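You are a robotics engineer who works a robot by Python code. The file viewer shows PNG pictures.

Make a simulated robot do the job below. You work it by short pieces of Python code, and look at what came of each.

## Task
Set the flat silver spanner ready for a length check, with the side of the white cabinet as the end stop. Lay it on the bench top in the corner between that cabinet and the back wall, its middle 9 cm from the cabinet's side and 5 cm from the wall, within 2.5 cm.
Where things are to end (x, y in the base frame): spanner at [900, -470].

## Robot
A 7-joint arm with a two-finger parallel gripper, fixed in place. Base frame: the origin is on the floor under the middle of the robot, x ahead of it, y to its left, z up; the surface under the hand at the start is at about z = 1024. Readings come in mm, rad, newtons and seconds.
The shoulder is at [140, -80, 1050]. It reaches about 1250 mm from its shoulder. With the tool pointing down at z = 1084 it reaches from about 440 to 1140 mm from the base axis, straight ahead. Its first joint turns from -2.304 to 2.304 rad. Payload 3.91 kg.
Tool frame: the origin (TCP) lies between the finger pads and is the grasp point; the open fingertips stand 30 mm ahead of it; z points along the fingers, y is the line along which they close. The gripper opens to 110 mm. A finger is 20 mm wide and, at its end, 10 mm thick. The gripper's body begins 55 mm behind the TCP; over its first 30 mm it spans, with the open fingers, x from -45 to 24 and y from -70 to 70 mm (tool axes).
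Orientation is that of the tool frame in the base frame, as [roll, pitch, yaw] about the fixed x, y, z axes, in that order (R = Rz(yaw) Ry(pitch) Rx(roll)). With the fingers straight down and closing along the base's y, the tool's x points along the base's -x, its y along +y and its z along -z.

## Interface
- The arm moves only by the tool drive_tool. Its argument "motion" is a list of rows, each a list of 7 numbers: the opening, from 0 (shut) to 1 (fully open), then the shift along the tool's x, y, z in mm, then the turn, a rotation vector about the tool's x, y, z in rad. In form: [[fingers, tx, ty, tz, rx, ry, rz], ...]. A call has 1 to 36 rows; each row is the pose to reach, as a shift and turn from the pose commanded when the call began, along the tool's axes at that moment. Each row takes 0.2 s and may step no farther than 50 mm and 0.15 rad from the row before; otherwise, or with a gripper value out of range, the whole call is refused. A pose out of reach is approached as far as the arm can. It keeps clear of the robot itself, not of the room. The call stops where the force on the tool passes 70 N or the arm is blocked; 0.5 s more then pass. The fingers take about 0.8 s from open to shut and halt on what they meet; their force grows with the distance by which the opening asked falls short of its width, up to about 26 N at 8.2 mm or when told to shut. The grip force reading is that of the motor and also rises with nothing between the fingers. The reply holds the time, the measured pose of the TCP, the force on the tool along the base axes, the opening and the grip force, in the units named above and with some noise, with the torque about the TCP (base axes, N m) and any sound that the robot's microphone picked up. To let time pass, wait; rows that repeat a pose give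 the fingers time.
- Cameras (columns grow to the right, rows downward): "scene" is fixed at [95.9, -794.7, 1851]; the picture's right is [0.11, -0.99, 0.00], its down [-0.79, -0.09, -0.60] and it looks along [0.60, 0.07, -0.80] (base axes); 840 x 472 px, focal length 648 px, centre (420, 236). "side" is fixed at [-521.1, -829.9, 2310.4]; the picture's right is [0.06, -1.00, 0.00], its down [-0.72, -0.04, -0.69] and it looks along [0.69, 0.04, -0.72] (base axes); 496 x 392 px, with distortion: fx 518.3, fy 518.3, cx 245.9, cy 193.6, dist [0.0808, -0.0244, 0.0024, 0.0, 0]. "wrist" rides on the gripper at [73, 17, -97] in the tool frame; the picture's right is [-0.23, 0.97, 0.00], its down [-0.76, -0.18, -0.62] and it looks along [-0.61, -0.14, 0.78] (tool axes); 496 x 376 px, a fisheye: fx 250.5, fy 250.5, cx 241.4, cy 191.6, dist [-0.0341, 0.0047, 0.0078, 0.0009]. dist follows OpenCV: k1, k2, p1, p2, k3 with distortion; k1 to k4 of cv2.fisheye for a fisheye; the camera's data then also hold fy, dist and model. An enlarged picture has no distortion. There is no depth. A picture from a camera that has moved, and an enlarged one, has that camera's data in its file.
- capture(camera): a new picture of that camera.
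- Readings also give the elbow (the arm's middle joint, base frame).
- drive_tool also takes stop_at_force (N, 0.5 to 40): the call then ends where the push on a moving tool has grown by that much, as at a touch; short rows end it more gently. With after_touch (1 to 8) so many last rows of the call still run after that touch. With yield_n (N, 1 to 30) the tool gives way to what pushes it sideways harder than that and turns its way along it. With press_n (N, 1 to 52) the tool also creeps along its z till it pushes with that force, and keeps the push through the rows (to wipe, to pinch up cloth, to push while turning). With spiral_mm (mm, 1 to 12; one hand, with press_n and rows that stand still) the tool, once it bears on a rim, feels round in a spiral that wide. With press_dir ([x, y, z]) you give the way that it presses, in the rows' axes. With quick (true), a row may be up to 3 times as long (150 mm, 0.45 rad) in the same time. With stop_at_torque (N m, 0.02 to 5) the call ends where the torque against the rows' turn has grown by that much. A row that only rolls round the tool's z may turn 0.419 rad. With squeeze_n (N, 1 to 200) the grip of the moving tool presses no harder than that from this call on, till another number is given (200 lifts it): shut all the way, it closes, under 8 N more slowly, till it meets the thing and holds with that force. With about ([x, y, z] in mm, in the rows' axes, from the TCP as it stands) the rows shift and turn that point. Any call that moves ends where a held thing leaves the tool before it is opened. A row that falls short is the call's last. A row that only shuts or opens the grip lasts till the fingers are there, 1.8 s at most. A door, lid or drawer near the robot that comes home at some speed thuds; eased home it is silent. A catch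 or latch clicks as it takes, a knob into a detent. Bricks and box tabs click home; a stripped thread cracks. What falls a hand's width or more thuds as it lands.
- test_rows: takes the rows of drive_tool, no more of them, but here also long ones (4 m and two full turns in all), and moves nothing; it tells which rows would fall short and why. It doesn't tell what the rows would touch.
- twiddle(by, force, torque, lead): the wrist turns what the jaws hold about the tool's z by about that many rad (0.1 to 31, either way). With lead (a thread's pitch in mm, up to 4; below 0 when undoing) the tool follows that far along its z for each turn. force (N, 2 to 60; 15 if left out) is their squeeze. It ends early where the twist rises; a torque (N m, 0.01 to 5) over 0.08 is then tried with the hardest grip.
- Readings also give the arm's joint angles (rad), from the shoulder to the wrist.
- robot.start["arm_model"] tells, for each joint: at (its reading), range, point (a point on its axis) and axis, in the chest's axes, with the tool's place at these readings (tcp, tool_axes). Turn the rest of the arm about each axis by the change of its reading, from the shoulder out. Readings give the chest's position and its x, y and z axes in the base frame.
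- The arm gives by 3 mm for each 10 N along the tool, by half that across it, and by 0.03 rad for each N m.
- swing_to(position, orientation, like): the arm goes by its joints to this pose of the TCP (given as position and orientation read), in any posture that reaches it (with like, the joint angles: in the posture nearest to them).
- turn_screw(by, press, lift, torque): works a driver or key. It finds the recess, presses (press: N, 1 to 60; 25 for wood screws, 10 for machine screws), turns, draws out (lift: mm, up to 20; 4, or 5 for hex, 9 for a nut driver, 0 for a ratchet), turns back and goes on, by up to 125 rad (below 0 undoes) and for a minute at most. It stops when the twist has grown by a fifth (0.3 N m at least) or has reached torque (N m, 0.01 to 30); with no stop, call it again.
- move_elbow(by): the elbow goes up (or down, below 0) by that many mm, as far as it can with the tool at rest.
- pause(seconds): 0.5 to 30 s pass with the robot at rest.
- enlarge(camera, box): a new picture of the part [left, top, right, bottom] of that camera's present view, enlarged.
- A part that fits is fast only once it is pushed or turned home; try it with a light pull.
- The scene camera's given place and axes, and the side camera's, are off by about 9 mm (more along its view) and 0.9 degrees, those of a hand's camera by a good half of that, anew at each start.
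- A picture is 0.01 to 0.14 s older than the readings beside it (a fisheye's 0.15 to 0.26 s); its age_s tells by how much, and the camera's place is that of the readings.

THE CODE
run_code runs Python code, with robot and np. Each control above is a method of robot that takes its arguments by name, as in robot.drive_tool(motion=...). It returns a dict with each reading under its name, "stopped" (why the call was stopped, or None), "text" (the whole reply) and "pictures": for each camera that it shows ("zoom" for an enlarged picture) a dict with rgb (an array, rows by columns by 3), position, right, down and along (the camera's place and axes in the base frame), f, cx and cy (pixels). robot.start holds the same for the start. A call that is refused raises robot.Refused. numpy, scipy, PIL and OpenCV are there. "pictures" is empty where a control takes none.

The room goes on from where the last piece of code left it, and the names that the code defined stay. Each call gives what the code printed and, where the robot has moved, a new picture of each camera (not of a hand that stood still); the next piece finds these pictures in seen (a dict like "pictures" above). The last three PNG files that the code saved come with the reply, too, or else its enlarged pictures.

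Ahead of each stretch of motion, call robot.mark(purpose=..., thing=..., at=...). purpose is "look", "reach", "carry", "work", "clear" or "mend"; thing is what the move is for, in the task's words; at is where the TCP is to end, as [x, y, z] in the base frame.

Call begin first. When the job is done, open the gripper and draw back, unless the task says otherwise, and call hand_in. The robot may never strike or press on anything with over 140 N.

Request:
begin()

```text
The code runs in /workdir/runs/start0.
t: 0.0
position: [519.0, -322.0, 1173.8]
orientation: [3.141, 0.0, -3.141]
ft_force: [-0.1, 0.7, -1.0]
ft_torque: [0.01, -0.03, -0.05]
opening: 110.0
finger_force: 0.1
joint angles: [-0.565, -0.187, -1.023, 2.19, -0.183, 1.058, -0.358]
elbow: [96.9, -156.1, 1582.3]
chest position: [140.2, -0.0, 1049.3]
chest axes: [[1.0, 0.0, 0.0], [0.0, 1.0, 0.0001], [0.0, -0.0001, 1.0]]
at 0 s; pictures: scene, wrist, side
```

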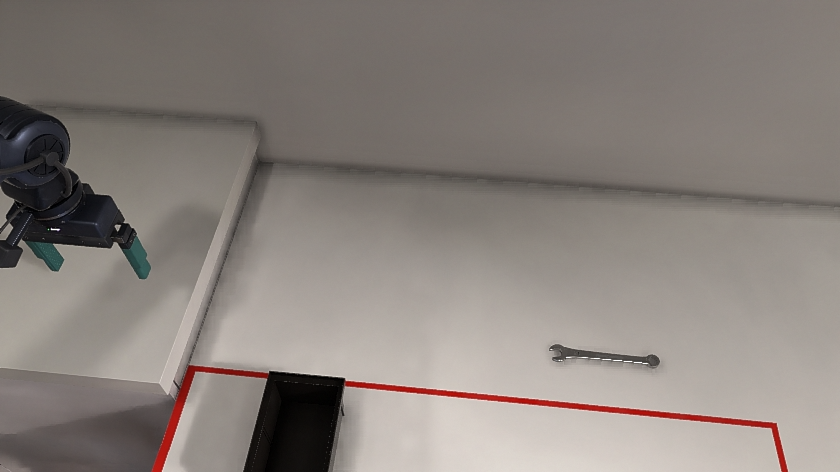

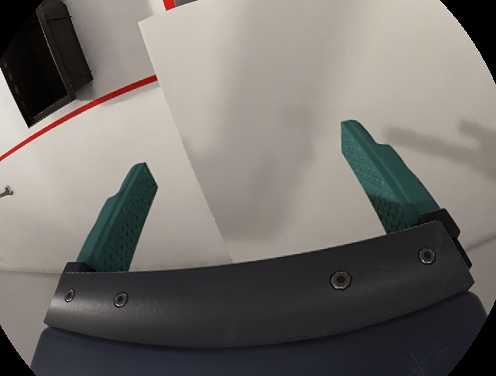

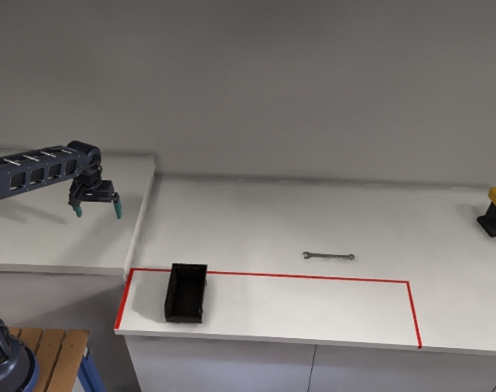

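```python
import pprint
s=robot.start
print({k:v for k,v in s.items() if k not in('pictures',)})
for k,p in s['pictures'].items():
    print(k,{a:b for a,b in p.items() if a!='rgb'})
z1=robot.enlarge(camera='scene',box=[530,315,680,395])
z2=robot.enlarge(camera='side',box=[285,225,375,290])
z3=robot.enlarge(camera='scene',box=[120,90,440,430])
print({a:b for a,b in z1['pictures']['zoom'].items() if a!='rgb'})
```

```text
{'stopped': None, 'text': 't: 0.0\nposition: [519.0, -322.0, 1173.8]\norientation: [3.141, 0.0, -3.141]\nft_force: [-0.1, 0.7, -1.0]\nft_torque: [0.01, -0.03, -0.05]\nopening: 110.0\nfinger_force: 0.1\njoint angles: [-0.565, -0.187, -1.023, 2.19, -0.183, 1.058, -0.358]\nelbow: [96.9, -156.1, 1582.3]\nchest position: [140.2, -0.0, 1049.3]\nchest axes: [[1.0, 0.0, 0.0], [0.0, 1.0, 0.0001], [0.0, -0.0001, 1.0]]', 't': 0.0, 'position': [519.0, -322.0, 1173.8], 'orientation': [3.141, 0.0, -3.141], 'ft_force': [-0.1, 0.7, -1.0], 'ft_torque': [0.01, -0.03, -0.05], 'opening': 110.0, 'finger_force': 0.1, 'joint angles': [-0.565, -0.187, -1.023, 2.19, -0.183, 1.058, -0.358], 'elbow': [96.9, -156.1, 1582.3], 'chest position': [140.2, -0.0, 1049.3], 'chest axes': [[1.0, 0.0, 0.0], [0.0, 1.0, 0.0001], [0.0, -0.0001, 1.0]], 'arm_model': {'at': [-0.56584, -0.18745, -1.02224, 2.18986, -0.18378, 1.05767, -0.35762], 'range': [[-2.25147, 2.25147], [-1.46608, 2.05949], [-2.56563, 2.56563], [0.03491, 2.56563], [-2.86234, 2.86234], [-2.00713, 2.00713], [-3.00197, 3.00197]], 'point': [[0.0, -80.0, -169.8], [0.0, -79.9, 0.2], [-25.6, -96.1, 159.6], [-45.5, -153.8, 535.9], [102.2, -217.7, 495.6], [379.2, -321.2, 329.0], [379.2, -321.2, 259.0]], 'axis': [[0.0, -0.0001, -1.0], [-0.536, 0.8442, -0.0001], [-0.1574, -0.0998, 0.9825], [0.4281, 0.8896, 0.159], [0.8161, -0.305, -0.4909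], [0.35, 0.9368, -0.0002], [0.0, -0.0002, -1.0]], 'slides': [False, False, False, False, False, False, False], 'tcp': [379.2, -321.2, 124.0], 'tool_axes': [[-1.0, 0.0, 0.0], [0.0, 1.0, -0.0002], [0.0, -0.0002, -1.0]]}}
scene {'position': array([  95.9, -794.7, 1851. ]), 'right': array([ 0.1084, -0.9941,  0.    ]), 'down': array([-0.7917, -0.0863, -0.6048]), 'along': array([ 0.6012,  0.0655, -0.7964]), 'f': 648.4, 'cx': 420.0, 'cy': 236.0, 'age_s': 0.022}
wrist {'position': array([ 445.4, -304.8, 1271.2]), 'right': array([ 2.286e-01,  9.735e-01, -3.000e-04]), 'down': array([ 0.7616, -0.1786,  0.623 ]), 'along': array([ 0.6064, -0.1426, -0.7822]), 'f': 250.5, 'cx': 241.4, 'cy': 191.6, 'fy': 250.5, 'dist': array([-0.0341,  0.0047,  0.0078,  0.0009]), 'model': 'fisheye', 'age_s': 0.225}
side {'position': array([-521.1, -829.9, 2310.4]), 'right': array([ 0.0622, -0.9981,  0.    ]), 'down': array([-0.7199, -0.0449, -0.6926]), 'along': array([ 0.6913,  0.0431, -0.7213]), 'f': 518.3, 'cx': 245.9, 'cy': 193.6, 'fy': 518.3, 'dist': array([ 0.0808, -0.0244,  0.0024,  0.    ,  0.    ]), 'model': 'radial', 'age_s': 0.035}
{'position': array([  95.9, -794.7, 1851. ]), 'right': array([ 0.1084, -0.9941,  0.    ]), 'down': array([-0.7917, -0.0863, -0.6048]), 'along': array([ 0.6012,  0.0655, -0.7964]), 'f': 3631.1, 'cx': -616.0, 'cy': -430.4, 'age_s': 0.022}
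at 0 s; pictures: 002_zoom.png, 003_zoom.png, 004_zoom.png
```

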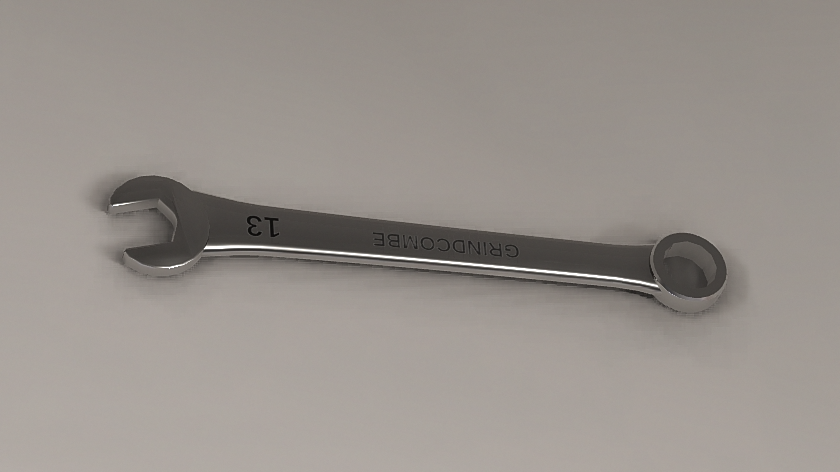

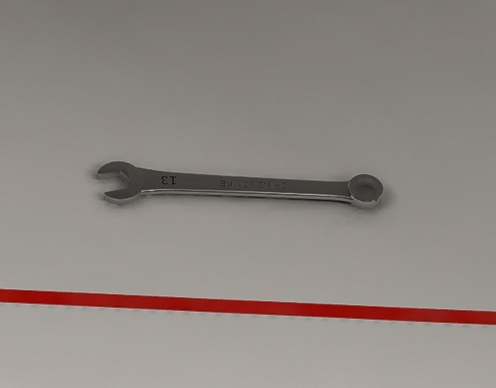

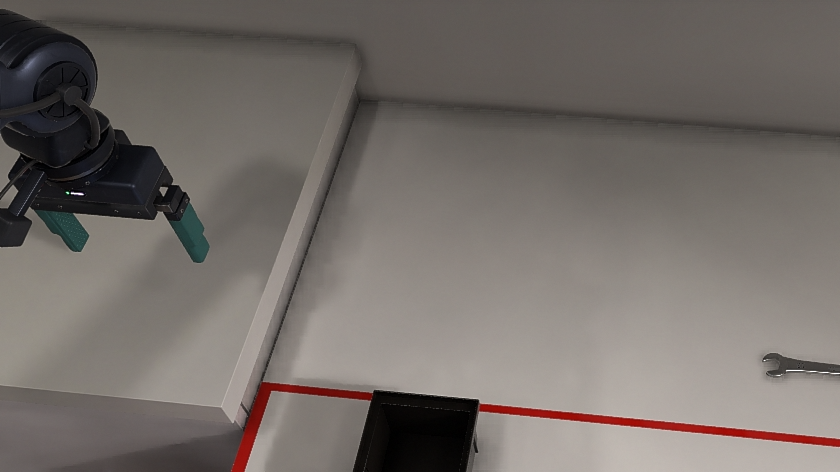

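```python
import cv2
from PIL import Image
from scipy.spatial.transform import Rotation as Rot
def ray(p,u,v):
    if p.get('model') in ('fisheye','radial'):
        K=np.array([[p['f'],0,p['cx']],[0,p.get('fy',p['f']),p['cy']],[0,0,1.]])
        pt=np.array([[[u,v]]],float)
        if p['model']=='fisheye': x,y=cv2.fisheye.undistortPoints(pt,K,np.array(p['dist'],float))[0,0]
        else: x,y=cv2.undistortPoints(pt,K,np.array(p['dist'],float))[0,0]
    else:
        x=(u-p['cx'])/p['f'];y=(v-p['cy'])/p['f']
    d=np.array(p['right'])*x+np.array(p['down'])*y+np.array(p['along'])
    return np.array(p['position'],float),d/np.linalg.norm(d)
def onz(p,u,v,z):
    o,d=ray(p,u,v);return o+d*(z-o[2])/d[2]
def tri(*rs):
    A=np.zeros((3,3));b=np.zeros(3)
    for o,d in rs:
        M=np.eye(3)-np.outer(d,d);A+=M;b+=M@o
    X=np.linalg.solve(A,b)
    return X.round(1),[round(float(np.linalg.norm(np.cross(X-o,d))),1) for o,d in rs]
def proj(p,X):
    d=np.array(X,float)-p['position'];c=np.array([d@p['right'],d@p['down'],d@p['along']])
    K=np.array([[p['f'],0,p['cx']],[0,p.get('fy',p['f']),p['cy']],[0,0,1.]])
    if p.get('model')=='fisheye':
        return cv2.fisheye.projectPoints(c.reshape(1,1,3),np.zeros(3),np.zeros(3),K,np.array(p['dist'],float))[0].ravel()
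    if p.get('model')=='radial':
        return cv2.projectPoints(c.reshape(1,1,3),np.zeros(3),np.zeros(3),K,np.array(p['dist'],float))[0].ravel()
    return np.array([c[0]/c[2]*p['f']+p['cx'],c[1]/c[2]*p['f']+p['cy']])
np.set_printoptions(suppress=True,precision=3)
A=z1['pictures']['zoom'];B=z2['pictures']['zoom']
print('ring',tri(ray(A,688,264),ray(B,366,187)))
print('jaw tip',tri(ray(A,109,206),ray(B,97,173)))
print('jaw tip2',tri(ray(A,124,252),ray(B,104,194)))
S=s['pictures']['scene'];D=s['pictures']['side'];W=s['pictures']['wrist']
print('red corner',tri(ray(S,776,424),ray(D,409,281)))
print('red corner L',tri(ray(S,190,366),ray(D,131,268)))
print('cab corner',tri(ray(S,160,383),ray(D,124,268)))
print('cab back corner',tri(ray(S,257,122),ray(D,155,153)))
zs=[robot.enlarge(camera='scene',box=[130,330,280,430]),robot.enlarge(camera='side',box=[95,240,185,310]),robot.enlarge(camera='scene',box=[190,100,340,200]),robot.enlarge(camera='side',box=[115,135,205,205])]
zs=[z['pictures']['zoom'] for z in zs]
def cat(ims,name):
    h=max(i.shape[0] for i in ims)
    Image.fromarray(np.hstack([np.pad(i,((0,h-i.shape[0]),(0,0),(0,0))) for i in ims])).save(name)
cat([zs[0]['rgb'],zs[1]['rgb']],'a.png');cat([zs[2]['rgb'],zs[3]['rgb']],'b.png')
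```

```text
ring (array([  671.3, -1153.1,   765.8]), [8.8, 8.8])
jaw tip (array([ 695.4, -974.1,  729.3]), [4.9, 4.9])
jaw tip2 (array([ 679.6, -979.1,  727. ]), [5.2, 5.2])
red corner (array([  559.6, -1337.3,   791. ]), [9.0, 9.0])
red corner L (array([ 559. , -340.4,  782.8]), [12.2, 12.2])
cab corner (array([ 472.4, -355.9,  904.4]), [11.9, 11.9])
cab back corner (array([1026.3, -363.6,  929.6]), [15.9, 15.9])
at 0 s; pictures: a.png, b.png
```

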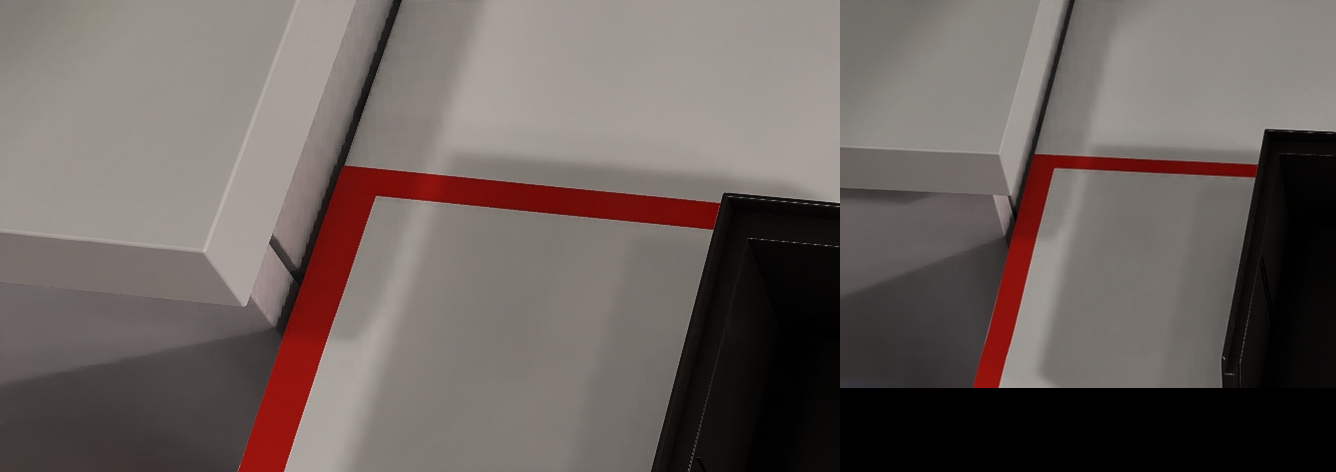

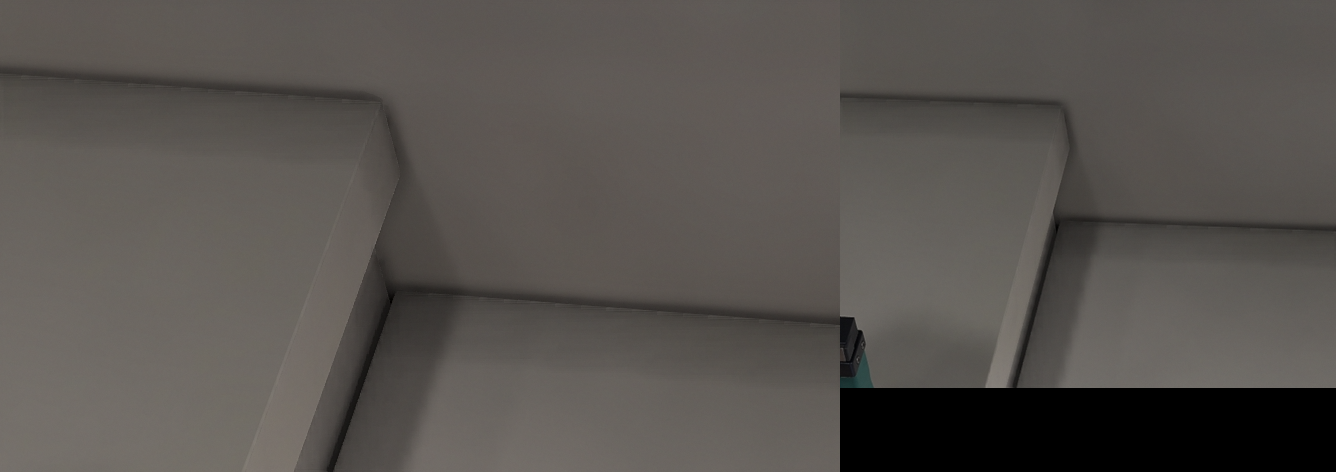

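```python
w1=robot.enlarge(camera='wrist',box=[0,0,200,150])['pictures']['zoom']
w2=robot.enlarge(camera='wrist',box=[0,160,80,220])['pictures']['zoom']
w3=robot.enlarge(camera='wrist',box=[130,170,290,290])['pictures']['zoom']
cat([w1['rgb'],w2['rgb'],w3['rgb']],'a.png')
f1=robot.enlarge(camera='scene',box=[10,200,170,290])['pictures']['zoom']
f2=robot.enlarge(camera='side',box=[55,165,140,230])['pictures']['zoom']
cat([f1['rgb'],f2['rgb']],'b.png')
b1=robot.enlarge(camera='scene',box=[220,360,400,472])['pictures']['zoom']
b2=robot.enlarge(camera='side',box=[140,255,235,330])['pictures']['zoom']
cat([b1['rgb'],b2['rgb']],'c.png')
for w in (w1,w2,w3):print({a:b for a,b in w.items() if a!='rgb'},w['rgb'].shape)
print(onz(zs[0],204,251,1024),onz(zs[1],160,154,1024),onz(W,139,22,1024))
print(onz(zs[2],381,101,1024),onz(zs[3],222,105,1024))
```

```text
{'position': array([ 445.4, -304.8, 1271.2]), 'right': array([ 0.229,  0.974, -0.   ]), 'down': array([ 0.762, -0.179,  0.623]), 'along': array([ 0.606, -0.143, -0.782]), 'f': 251.1, 'cx': 538.2, 'cy': 538.2, 'age_s': 0.225} (496, 496, 3)
{'position': array([ 445.4, -304.8, 1271.2]), 'right': array([ 0.229,  0.974, -0.   ]), 'down': array([ 0.762, -0.179,  0.623]), 'along': array([ 0.606, -0.143, -0.782]), 'f': 657.6, 'cx': 998.8, 'cy': 254.6, 'age_s': 0.225} (496, 496, 3)
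{'position': array([ 445.4, -304.8, 1271.2]), 'right': array([ 0.229,  0.974, -0.   ]), 'down': array([ 0.762, -0.179,  0.623]), 'along': array([ 0.606, -0.143, -0.782]), 'f': 687.0, 'cx': 352.1, 'cy': 124.2, 'age_s': 0.225} (496, 496, 3)
[ 430.62  -399.931 1024.   ] [ 380.646 -406.584 1024.   ] [ 409.356 -398.555 1024.   ]
[ 952.067 -397.631 1024.   ] [ 894.247 -405.977 1024.   ]
at 0 s; pictures: a.png, b.png, c.png
```

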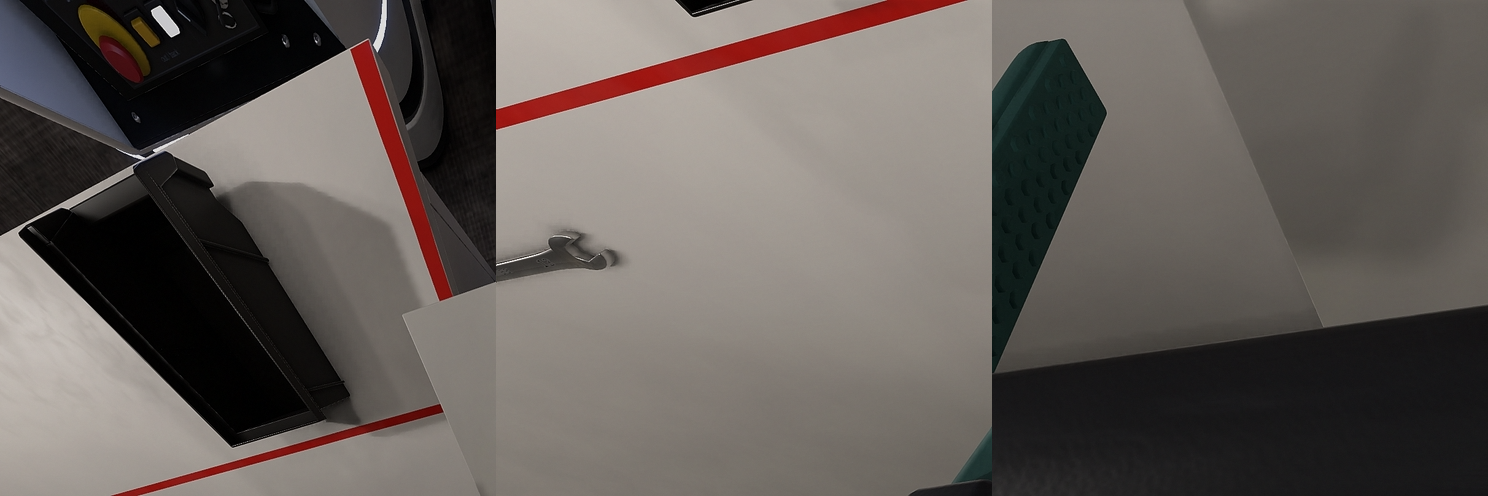

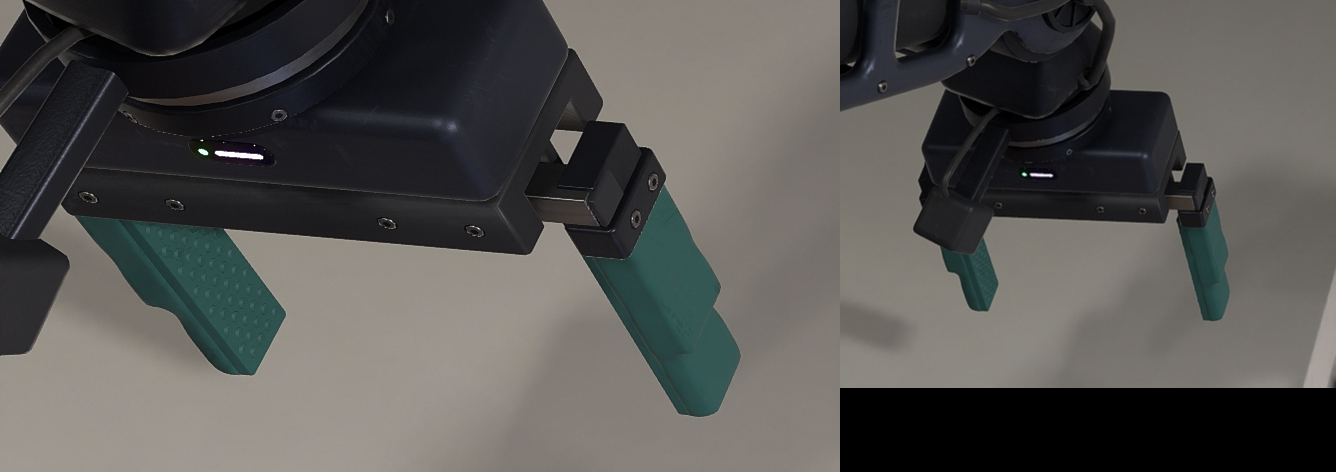

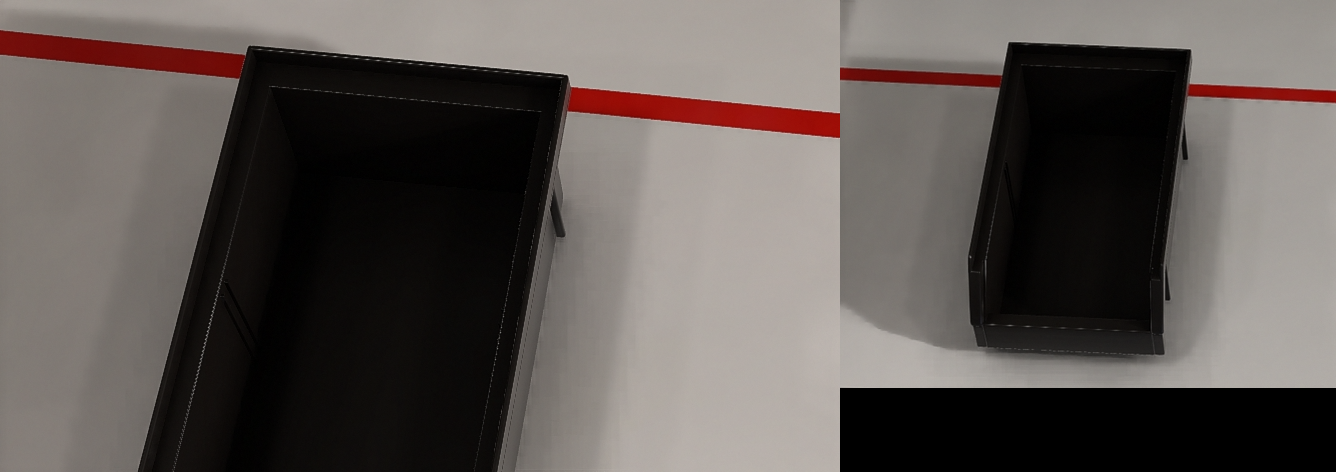

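```python
from scipy.optimize import least_squares
r1=robot.enlarge(camera='scene',box=[700,390,840,469])['pictures']['zoom']
r2=robot.enlarge(camera='side',box=[360,270,470,355])['pictures']['zoom']
r3=robot.enlarge(camera='side',box=[90,295,173,360])['pictures']['zoom']
cat([r1['rgb'],r2['rgb'],r3['rgb']],'a.png')
```

```text
at 0 s; pictures: a.png
```

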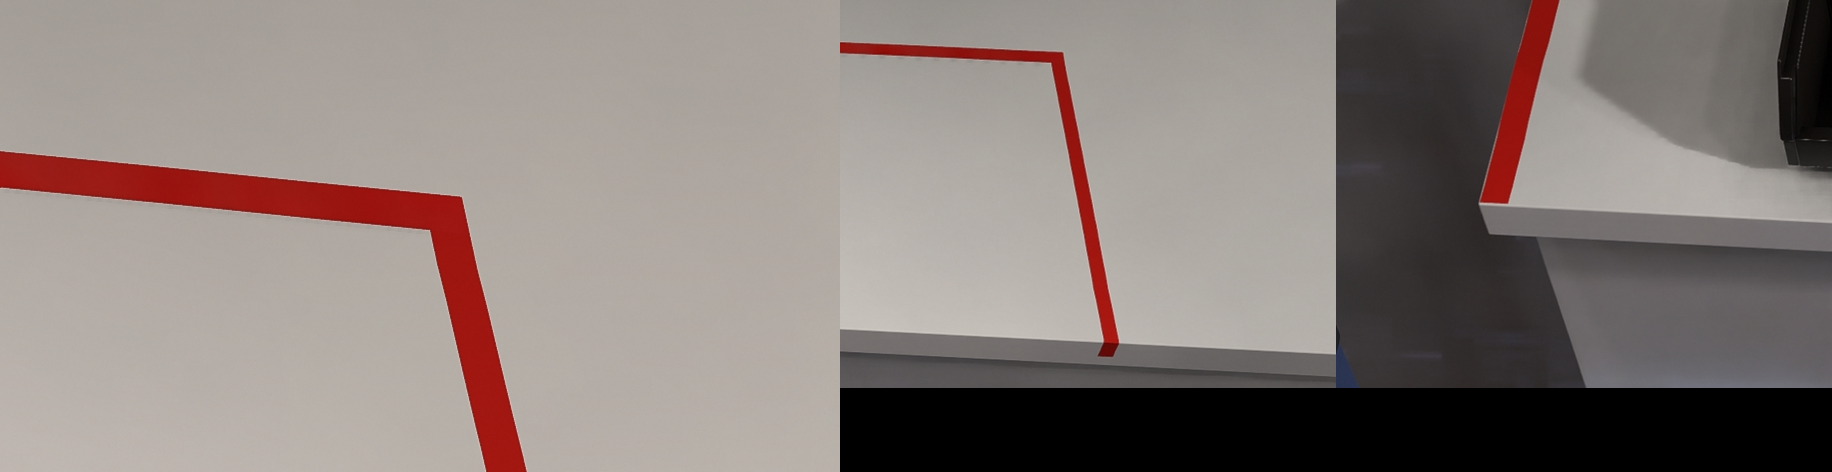

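```python
obs={
'cabF':[('s',zs[0],204,251),('d',zs[1],160,154),('w',w1,403,315)],
'cabB':[('s',zs[2],381,101),('d',zs[3],222,105)],
'cabFlow':[('s',zs[0],246,306),('d',zs[1],167,195)],
'redI':[('s',zs[0],376,197),('d',zs[1],214,168)],
'benchB':[('s',zs[2],394,291),('d',zs[3],219,221)],
'jaw1':[('s',A,109,206),('d',B,97,173),('w',w2,110,252)],
'jaw2':[('s',A,124,252),('d',B,104,194),('w',w2,77,235)],
'ring':[('s',A,688,264),('d',B,366,187)],
'binL':[('s',b1,248,46),('d',b2,168,42),('w',w1,324,420)],
'binR':[('s',b1,568,75),('d',b2,351,49),('w',w1,232,446)],
'fa':[('s',f1,286,313),('d',f2,158,282),('w',w3,115,113)],
'fb':[('s',f1,252,376),('d',f2,148,311),('w',w3,72,38)],
'redR':[('s',r1,430,230),('d',r2,211,63)],
'redF':[('d',r3,172,203),('w',w1,351,49)],
}
names=list(obs)
def corr(p,c):
    R=Rot.from_rotvec(c[3:6]).as_matrix();M=np.array([p['right'],p['down'],p['along']]).T
    M2=M@R;q=dict(p);q['position']=np.array(p['position'])+M@c[:3];q['right'],q['down'],q['along']=M2.T;return q
def unpack(x):
    C={'s':x[0:6],'d':x[6:12],'w':x[12:18]};zb=x[18];P={n:x[19+3*i:22+3*i] for i,n in enumerate(names)};return C,zb,P
def res(x):
    C,zb,P=unpack(x);r=[]
    for k,sc in (('s',1),('d',1),('w',.55)):
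        r+=list(C[k][:3]/(np.array([5,5,8])*sc))+list(C[k][3:]/(0.01*sc))
    for n in names:
        for k,p,u,v in obs[n]:
            r+=list((proj(corr(p,C[k]),P[n])-[u,v])/(2.0 if k!='w' else 2.5))
    r+=[(P['cabF'][2]-1024)/2,(P['cabB'][2]-P['cabF'][2])/.5]
    r+=list((P['cabF']-P['cabFlow'])[:2]/1)
    for n in ('redI','benchB','redR','redF'): r.append((P[n][2]-zb)/.5)
    r+=[(P['jaw1'][2]-zb-6)/1.5,(P['jaw2'][2]-zb-6)/1.5,(P['ring'][2]-zb-8)/2]
    r+=list((P['fa']-[529,-267,1143.8])/1.5)+list((P['fb']-[509,-267,1143.8])/1.5)
    return np.array(r)
x0=np.r_[np.zeros(18),880,np.concatenate([onz(obs[n][0][1],*obs[n][0][2:],950) for n in names])]
sol=least_squares(res,x0,x_scale='jac');C,zb,P=unpack(sol.x)
cov=np.linalg.inv(sol.jac.T@sol.jac);sd=np.sqrt(np.diag(cov))
print(sol.cost,C,zb,sd[18])
for i,n in enumerate(names):print(n,P[n].round(1),sd[19+3*i:22+3*i].round(1))
```

```text
1304.5475994962992 {'s': array([-22.79 ,  17.915,  22.367,   0.013,   0.005,   0.011]), 'd': array([16.861, -8.381, 46.451,  0.01 , -0.019,  0.023]), 'w': array([ 68.237, -17.383,  66.564,   0.005,  -0.046,  -0.036])} 876.3474495925536 2.4227641284673744
cabF [ 449.2 -370.8  989.3] [1.5 1.4 1.4]
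cabB [ 982.3 -373.8  989.3] [3.6 2.5 1.5]
cabFlow [ 448.8 -371.7  949.2] [1.7 1.6 2.4]
redI [ 520.5 -369.5  876.5] [2.1 1.8 2.5]
benchB [ 985.4 -354.9  876.3] [4.  2.5 2.5]
jaw1 [ 611.  -929.9  881.1] [3.5 3.1 2.6]
jaw2 [ 595.2 -933.6  882.7] [3.5 3.1 2.7]
ring [  605.9 -1092.9   883.2] [4.2 3.9 3.1]
binL [ 503.6 -505.6  940.5] [2.  1.7 2.5]
binR [ 500.4 -620.9  946.4] [2.3 1.9 2.5]
fa [ 521.6 -277.8 1158.5] [1. 1. 1.]
fb [ 510.3 -276.3 1160.1] [1. 1. 1.]
redR [  511.6 -1258.1   876.3] [4.5 4.8 2.5]
redF [ 304.3 -366.8  876.5] [2.  1.9 2.4]
at 0 s; pictures: none, as the robot has not moved
```

```python
obs['fa']=obs['fa'][:2];obs['fb']=obs['fb'][:2]
w4=robot.enlarge(camera='wrist',box=[310,100,410,190])['pictures']['zoom']
w5=robot.enlarge(camera='wrist',box=[100,140,190,220])['pictures']['zoom']
cat([w5['rgb'],w4['rgb']],'a.png')
for X in ([529,-377,1143.8],[509,-377,1143.8]):print(proj(w5,X))
for X in ([529,-267,1143.8],[509,-267,1143.8]):print(proj(w4,X))
def run():
    global sol,C,zb,P,sd
    sol=least_squares(res,x0,x_scale='jac');C,zb,P=unpack(sol.x)
    cov=np.linalg.inv(sol.jac.T@sol.jac);sd=np.sqrt(np.diag(cov))
    print(sol.cost,C,zb,sd[18])
    for i,n in enumerate(names):print(n,P[n].round(1),sd[19+3*i:22+3*i].round(1),[(proj(corr(p,C[k]),P[n])-[u,v]).round(1) for k,p,u,v in obs[n]])
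run()
```

```text
[373.462 289.027]
[310.152 173.08 ]
[ 87.976 319.106]
[ 88.67  210.077]
12.109522901582308 {'s': array([ -0.923,   5.82 , -15.853,  -0.002,   0.002,  -0.001]), 'd': array([ 0.774, -6.665,  6.517,  0.014, -0.001,  0.001]), 'w': array([-0.768,  1.953,  8.302, -0.006, -0.003, -0.002])} 918.6372559771081 2.577674097696019
cabF [ 418.1 -399.1 1024.3] [1.6 1.5 1.6] [array([0.4, 0.4]), array([-1.1, -0.9]), array([ 1.4, -0.2])]
cabB [ 943.7 -397.1 1024.3] [3.6 2.5 1.7] [array([ 0.1, -0.5]), array([-0.1,  0.9])]
cabFlow [ 418.2 -398.6  984.8] [1.8 1.6 2.5] [array([-1.2,  0. ]), array([3. , 0.2])]
redI [ 485.6 -398.9  918.6] [2.1 1.9 2.6] [array([-0.1, -0.1]), array([0.2, 0.1])]
benchB [ 939.8 -382.3  918.6] [3.9 2.5 2.6] [array([ 0.1, -0.5]), array([-0.2,  1. ])]
jaw1 [ 582.4 -951.   923.8] [3.6 3.1 2.8] [array([-0.1, -1.1]), array([-0.1,  1.1]), array([-1.4, -0.9])]
jaw2 [ 567.2 -954.9  925. ] [3.6 3.1 2.8] [array([0.1, 0.7]), array([-0.1, -0.8]), array([0.7, 0.6])]
ring [  580.2 -1112.8   926.5] [4.4 3.9 3.2] [array([ 0.2, -0. ]), array([-0.5,  0.1])]
binL [ 466.8 -535.3  992.5] [2.1 1.8 2.7] [array([-0.2, -0.1]), array([0.3, 0.2]), array([-0. ,  0.1])]
binR [ 466.2 -647.2  996.3] [2.4 2.  2.7] [array([-0.3,  0.5]), array([ 0.6, -0.9]), array([0.4, 0.1])]
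fa [ 528.5 -266.7 1143.7] [1.2 1.2 1.3] [array([0.2, 0. ]), array([-0.1, -0.5])]
fb [ 508.7 -266.8 1143.8] [1.2 1.2 1.3] [array([0.5, 0.4]), array([-0.8, -1.1])]
redR [  489.9 -1278.9   918.6] [4.6 4.8 2.6] [array([0. , 0.2]), array([-0.1, -0.5])]
redF [ 271.8 -400.2  918.7] [2.1 2.  2.6] [array([-0.9,  0.8]), array([-1.3,  1.5])]
at 0 s; pictures: a.png
```

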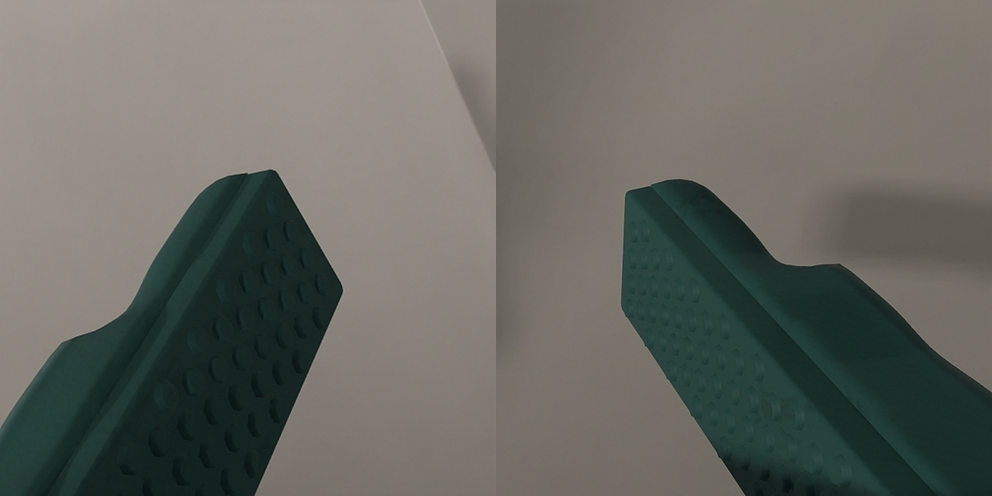

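```python
obs['fa'].append(('w',w4,125,310));obs['fb'].append(('w',w4,130,189))
obs['fc']=[('w',w5,344,291)];obs['fd']=[('w',w5,274,168)]
names=list(obs)
res0=res
def res(x):
    C,zb,P=unpack(x)
    return np.r_[res0(x),(P['fc']-[529,-377,1143.8])/1.5,(P['fd']-[509,-377,1143.8])/1.5]
x0=np.r_[sol.x,529,-377,1143.8,509,-377,1143.8]
run()
F1=corr(f1,C['s']);F2=corr(f2,C['d'])
def onx(p,u,v,x):
    o,d=ray(p,u,v);return o+d*(x-o[0])/d[0]
T0=np.array([519,-322,1173.8])
for uv in [(527,254),(65,212),(500,200),(455,125)]:print(uv,onx(F1,*uv,519-24)-T0, onz(F1,*uv,1173.8+55)-T0)
print(tri(ray(F1,527,254),ray(F2,324,222))[0]-T0, tri(ray(F1,452,125),ray(F2,310,142))[0]-T0)
g1=robot.enlarge(camera='scene',box=[0,80,200,290])['pictures']['zoom']
g2=robot.enlarge(camera='side',box=[30,130,150,230])['pictures']['zoom']
def box(p,c,lo,hi,T=T0,R=np.diag([-1,1,-1.]),im=None):
    q=corr(p,c);im=p['rgb'].copy() if im is None else im
    import itertools
    V=[np.array(v) for v in itertools.product(*zip(lo,hi))]
    for a,b in itertools.combinations(V,2):
        if (a!=b).sum()==1: cv2.line(im,tuple(int(t) for t in proj(q,T+R@a)),tuple(int(t) for t in proj(q,T+R@b)),(255,255,0),1)
    return im
cat([box(g1,C['s'],[-45,-52,-85],[24,52,-55]),box(g2,C['d'],[-45,-52,-85],[24,52,-55])],'a.png')
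cat([box(f1,C['s'],[-45,-52,-85],[24,52,-55]),box(f2,C['d'],[-45,-52,-85],[24,52,-55])],'b.png')
```

```text
14.416337983900629 {'s': array([ -1.299,   6.144, -14.978,  -0.002,   0.001,   0.001]), 'd': array([ 1.054, -6.7  ,  7.368,  0.013, -0.001,  0.003]), 'w': array([ 0.261, -1.289, 11.575, -0.006, -0.005, -0.004])} 916.9015191761646 2.350052560573571
cabF [ 418.3 -397.9 1023.8] [1.3 1.3 1.5] [array([0.3, 0.4]), array([-1.3, -1. ]), array([0.7, 0.1])]
cabB [ 943.6 -396.8 1023.8] [3.2 2.2 1.6] [array([ 0. , -0.4]), array([-0. ,  0.8])]
cabFlow [ 418.5 -397.5  984.3] [1.4 1.4 2.4] [array([-1.1,  0. ]), array([3. , 0.2])]
redI [ 486.4 -397.2  916.9] [1.7 1.6 2.4] [array([ 0.1, -0.2]), array([-0.1,  0.4])]
benchB [ 940.9 -381.2  916.9] [3.6 2.1 2.4] [array([ 0.2, -0.5]), array([-0.2,  1. ])]
jaw1 [ 582.3 -950.   921.9] [3.2 3.  2.6] [array([-0.2, -1.1]), array([-0.1,  1.2]), array([-1.5, -0.6])]
jaw2 [ 567.1 -953.9  923.1] [3.1 3.  2.6] [array([0. , 0.6]), array([-0.1, -0.8]), array([0.5, 0.8])]
ring [  579.7 -1111.8   924.8] [3.9 3.8 3. ] [array([ 0.2, -0. ]), array([-0.5,  0. ])]
binL [ 467.1 -534.   991.1] [1.8 1.5 2.5] [array([-0.1, -0. ]), array([0. , 0.4]), array([-0.3,  1.1])]
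binR [ 466.6 -645.9  994.4] [2.  1.7 2.4] [array([-0.3,  0.5]), array([ 0.4, -0.6]), array([0.3, 1. ])]
fa [ 528.6 -266.3 1143.9] [1.  1.  1.2] [array([ 0.4, -0.3]), array([ 0.2, -0.9]), array([-0. , -0.6])]
fb [ 508.8 -266.3 1143.9] [0.9 1.  1.2] [array([0.2, 0.7]), array([-0.7, -1.2]), array([-0.3,  0.2])]
redR [  489.1 -1277.7   916.9] [4.1 4.7 2.4] [array([0. , 0.2]), array([-0.1, -0.6])]
redF [ 272.7 -398.8  917. ] [1.8 1.8 2.3] [array([-0.3,  0.8]), array([-0.1,  0.9])]
fc [ 529.  -377.7 1144.2] [1.  1.1 1.2] [array([ 0.2, -0.1])]
fd [ 509.2 -377.6 1144.3] [1.  1.1 1.3] [array([ 0.2, -0.2])]
(527, 254) [-24.    -56.966  58.364] [-21.784 -54.734  55.   ]
(65, 212) [-24.     53.135  58.526] [-21.676  56.094  55.   ]
(500, 200) [-24.    -58.917  79.13 ] [ -7.558 -42.439  55.   ]
(455, 125) [-24.    -59.705 106.287] [ 12.585 -23.111  55.   ]
[-20.9 -53.9  53.2] [-25. -60. 110.]
at 0 s; pictures: a.png, b.png
```

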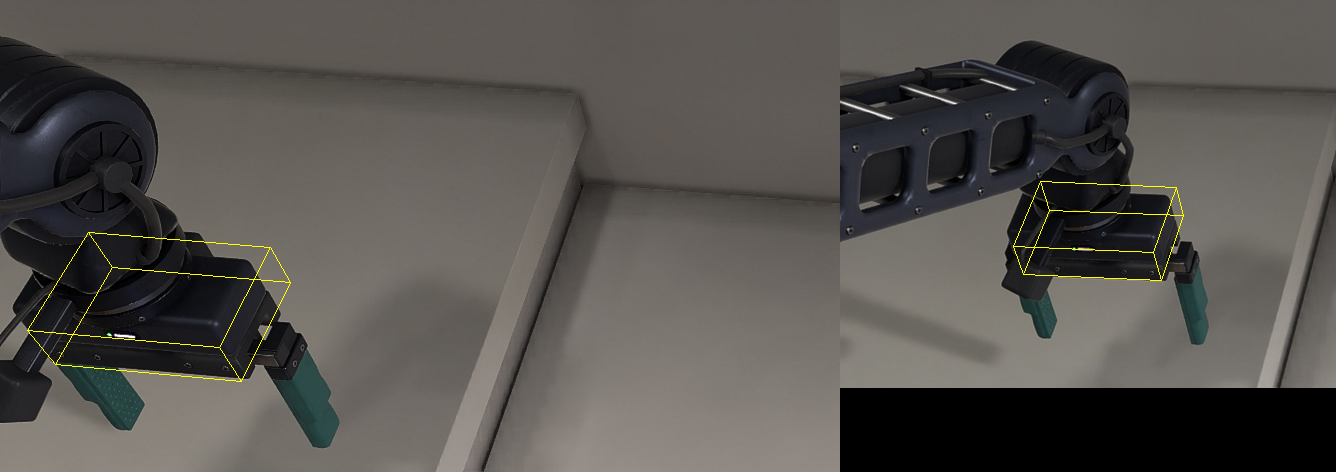

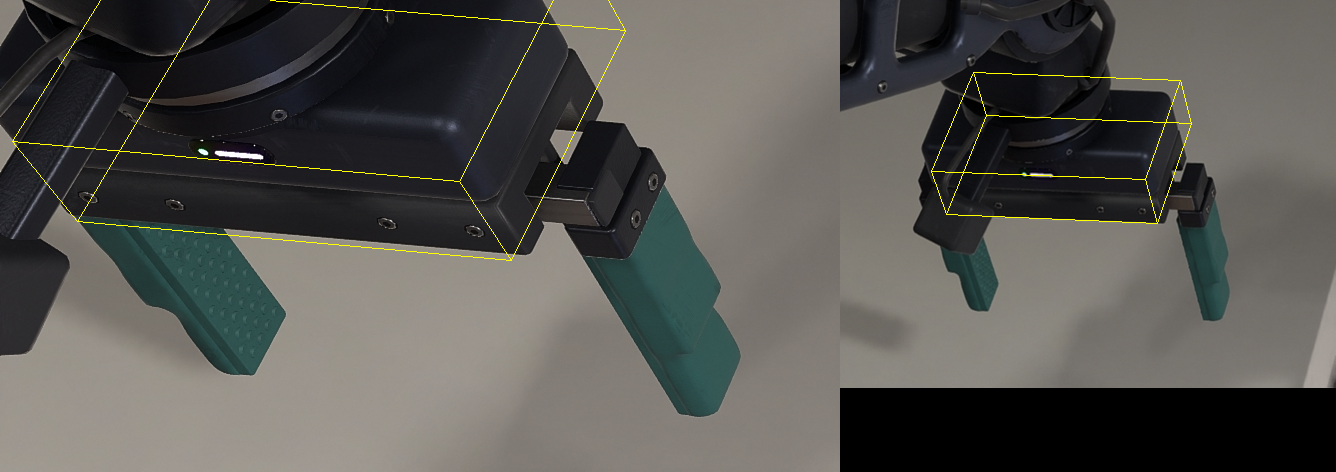

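```python
Ac=corr(A,C['s'])
for n,uv,h in [('shankA',(260,226),5.5),('shankB',(620,263),5.5),('jaw end',(108,207),6),('ring end',(727,270),8),('far edge',(420,222),5),('near edge',(417,261),5),('head far',(155,176),6),('head near',(160,268),6)]:
    print(n,onz(Ac,*uv,zb+h).round(1))
def Rof(r):return Rot.from_euler('xyz',r['orientation']).as_matrix()
cmdP=np.array(s['position'],float);cmdR=Rof(s)
def mkrows(poses,P0=None,R0=None):
    P0=cmdP if P0 is None else P0;R0=cmdR if R0 is None else R0
    return [[float(o)]+list(map(float,R0.T@(np.array(p)-P0)))+list(map(float,Rot.from_matrix(R0.T@R).as_rotvec())) for p,R,o in poses]
def go(poses,**k):
    global cmdP,cmdR,last
    last=robot.drive_tool(motion=mkrows(poses),**k)
    if last['stopped']: cmdP=np.array(last['position'],float);cmdR=Rof(last)
    else: cmdP=np.array(poses[-1][0],float);cmdR=poses[-1][1]
    print(last['text']);return last
def bez(pts,n,ease=True):
    from math import comb
    pts=np.array(pts,float);m=len(pts)-1;t=np.linspace(0,1,600)[:,None]
    c=sum(comb(m,i)*t**i*(1-t)**(m-i)*pts[i] for i in range(m+1))
    L=np.r_[0,np.cumsum(np.linalg.norm(np.diff(c,axis=0),axis=1))]
    u=np.arange(1,n+1)/n
    if ease:u=0.75*(0.5-0.5*np.cos(np.pi*u))+0.25*u
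    return np.array([np.interp(u*L[-1],L,c[:,k]) for k in range(3)]).T,u
def slerp(R0,R1,u):return R0@Rot.from_rotvec(u*Rot.from_matrix(R0.T@R1).as_rotvec()).as_matrix()
def Rz(a):return Rot.from_euler('z',a).as_matrix()
Rd=np.diag([-1,1,-1.])
a=onz(Ac,260,226,zb+5.5);b=onz(Ac,620,263,zb+5.5);ang=np.arctan2((b-a)[0],-(b-a)[1]);print(np.degrees(ang))
Rg=Rz(np.pi/2+ang)@Rd;print(Rg)
pre=np.array([578,-1036,1010.])
pp,u=bez([cmdP,[560,-700,1180],[578,-1036,1150],pre],24)
path1=[(p,slerp(cmdR,Rg,min(1,t/0.9)),1-(1-0.36)*min(1,t/0.8)) for p,t in zip(pp,u)]
print(np.linalg.norm(np.diff(pp,axis=0),axis=1).max())
print(robot.test_rows(motion=mkrows(path1))['text'])
Rp=Rot.from_euler('y',-np.radians(14)).as_matrix()@Rz(np.pi/2)@Rd;print(Rp)
print(robot.test_rows(motion=mkrows([(pre,Rg,.3),([578,-1036,947],Rg,.3),([700,-800,1050],Rg,.3),([880,-500,1000],Rp,.3),([893,-470,949],Rp,.3)]))['text'])
```

```text
shankA [ 579.9 -992.7  922.4]
shankB [  579.2 -1093.5   922.4]
jaw end [ 581.1 -949.7  922.9]
ring end [  578.9 -1122.4   924.9]
far edge [  586.3 -1038.2   921.9]
near edge [  573.9 -1036.6   921.9]
head far [ 592.4 -963.2  922.9]
head near [ 563.4 -964.   922.9]
-0.42366436697155757
[[-0.007 -1.     0.   ]
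 [-1.     0.007  0.   ]
 [ 0.     0.    -1.   ]]
46.1332034017663
would fall short: row 20, 21, 22, 23, 24 (row 20: the arm is stretched; short by 10.0 mm and 0.017 rad; no clear posture reaches the last pose from here; it does with the tool turned by [-0.367, -0.367, 0.0] rad about the base axes)
[[-0.    -0.97   0.242]
 [-1.     0.     0.   ]
 [-0.    -0.242 -0.97 ]]
would fall short: row 1, 2 (row 1: the arm is stretched; short by 25.0 mm and 0.052 rad; another posture of the arm reaches the last pose)
at 0 s; pictures: scene, wrist, side
```

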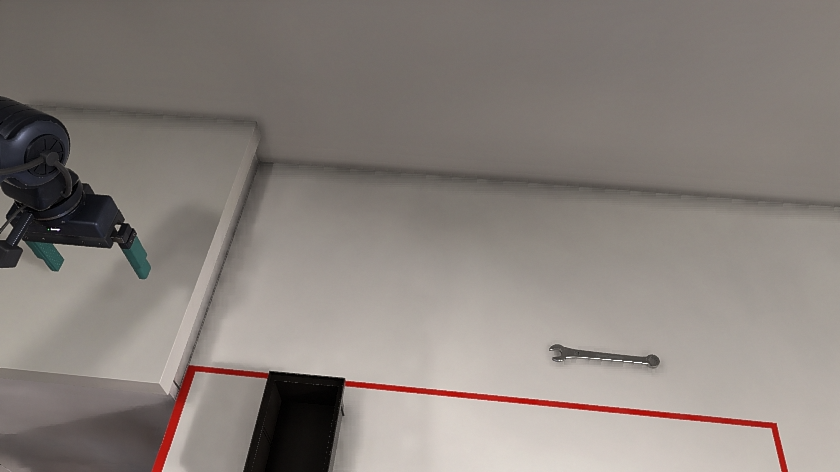

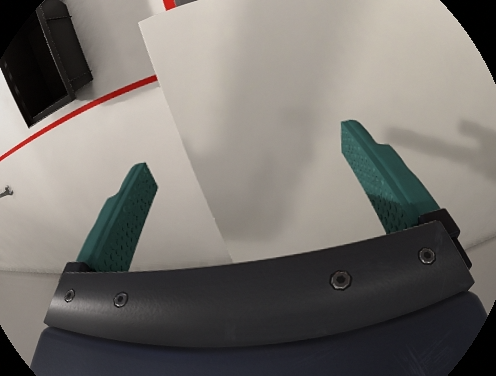

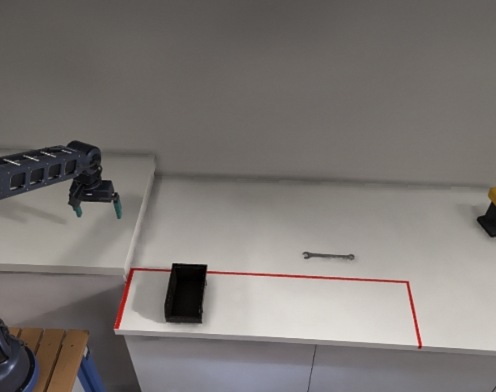

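```python
def Rx(a):return Rot.from_euler('x',a).as_matrix()
def Ry(a):return Rot.from_euler('y',a).as_matrix()
for deg in (6,8,10,12):
    ph=np.radians(deg)
    Rg=Rz(ang)@Rx(-ph)@Rz(-np.pi/2)@Rd
    tip=np.array([579.6,-1032,zb+1+10*np.sin(ph)])
    G=tip-30*Rg[:,2];pre=G-55*Rg[:,2]
    pp,u=bez([cmdP,[560,-680,1180],pre-130*Rg[:,2]+[0,20,0],pre],23)
    path1=[(p,slerp(cmdR,Rg,min(1,t/0.9)),1-(1-0.36)*min(1,t/0.8)) for p,t in zip(pp,u)]
    print(deg,G,pre,np.linalg.norm(np.diff(pp,axis=0),axis=1).max(),robot.test_rows(motion=mkrows(path1+[(G,Rg,.36)]))['text'])
```

```text
6 [  579.623 -1028.864   948.782] [  579.666 -1023.115  1003.481] 46.87031350012088 every row is in reach
8 [  579.631 -1027.825   949.001] [  579.687 -1020.171  1003.466] 46.64059076870761 every row is in reach
10 [  579.639 -1026.791   949.182] [  579.709 -1017.24   1003.347] 46.41270438787523 every row is in reach
12 [  579.646 -1025.763   949.325] [  579.731 -1014.328  1003.123] 46.1870181953395 every row is in reach
at 0 s; pictures: scene, wrist, side
```

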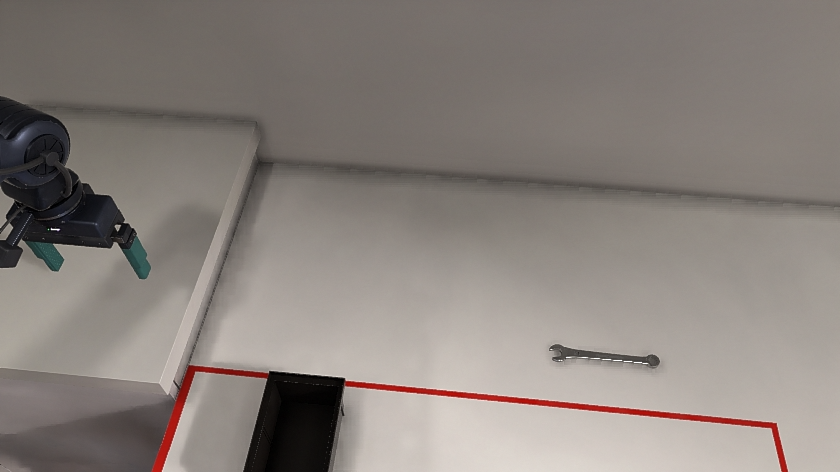

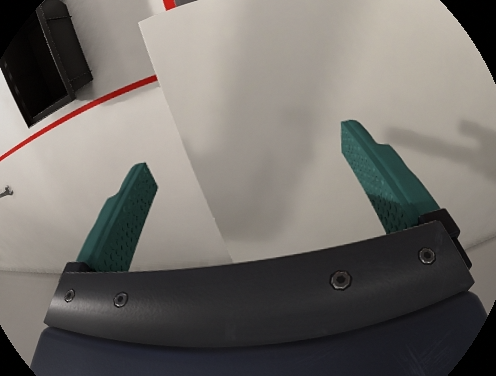

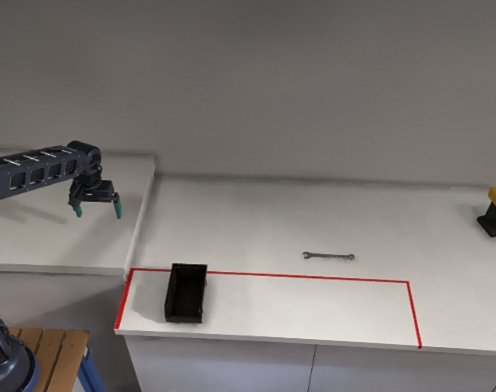

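```python
ph=np.radians(7)
Rg=Rz(ang)@Rx(-ph)@Rz(-np.pi/2)@Rd
tip=np.array([579.6,-1032,zb+1+10*np.sin(ph)])
G=tip-30*Rg[:,2];pre=G-40*Rg[:,2]
pp,u=bez([cmdP,[560,-680,1180],pre-130*Rg[:,2]+[0,20,0],pre],23)
path1=[(p,slerp(cmdR,Rg,min(1,t/0.9)),1-(1-0.33)*min(1,t/0.8)) for p,t in zip(pp,u)]
t=robot.test_rows(motion=mkrows(path1))['text'];print(t)
assert t.startswith('every')
robot.mark(purpose='reach',thing='flat silver spanner',at=G.tolist())
go(path1)
h1=robot.enlarge(camera='scene',box=[510,270,710,385])['pictures']['zoom']
h2=robot.enlarge(camera='side',box=[285,210,375,280])['pictures']['zoom']
h3=robot.enlarge(camera='wrist',box=[140,30,360,260])['pictures']['zoom']
```

```text
every row is in reach
t: 5.3
position: [581.3, -1023.4, 986.5]
orientation: [3.141, 0.122, 1.561]
ft_force: [-0.8, 0.1, 0.2]
ft_torque: [0.02, 0.01, -0.01]
opening: 36.1
finger_force: 0.0
joint angles: [0.908, 1.29, -1.0, 0.529, 0.915, 1.428, 0.234]
elbow: [435.1, -518.6, 1177.1]
joints allow a turn about the tool's z of: [2.793, -3.316]
chest position: [140.2, -0.0, 1049.3]
chest axes: [[1.0, 0.0, 0.0], [0.0, 1.0, 0.0001], [0.0, -0.0001, 1.0]]
at 5 s; pictures: scene, wrist, side, 033_zoom.png, 034_zoom.png, 035_zoom.png
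```

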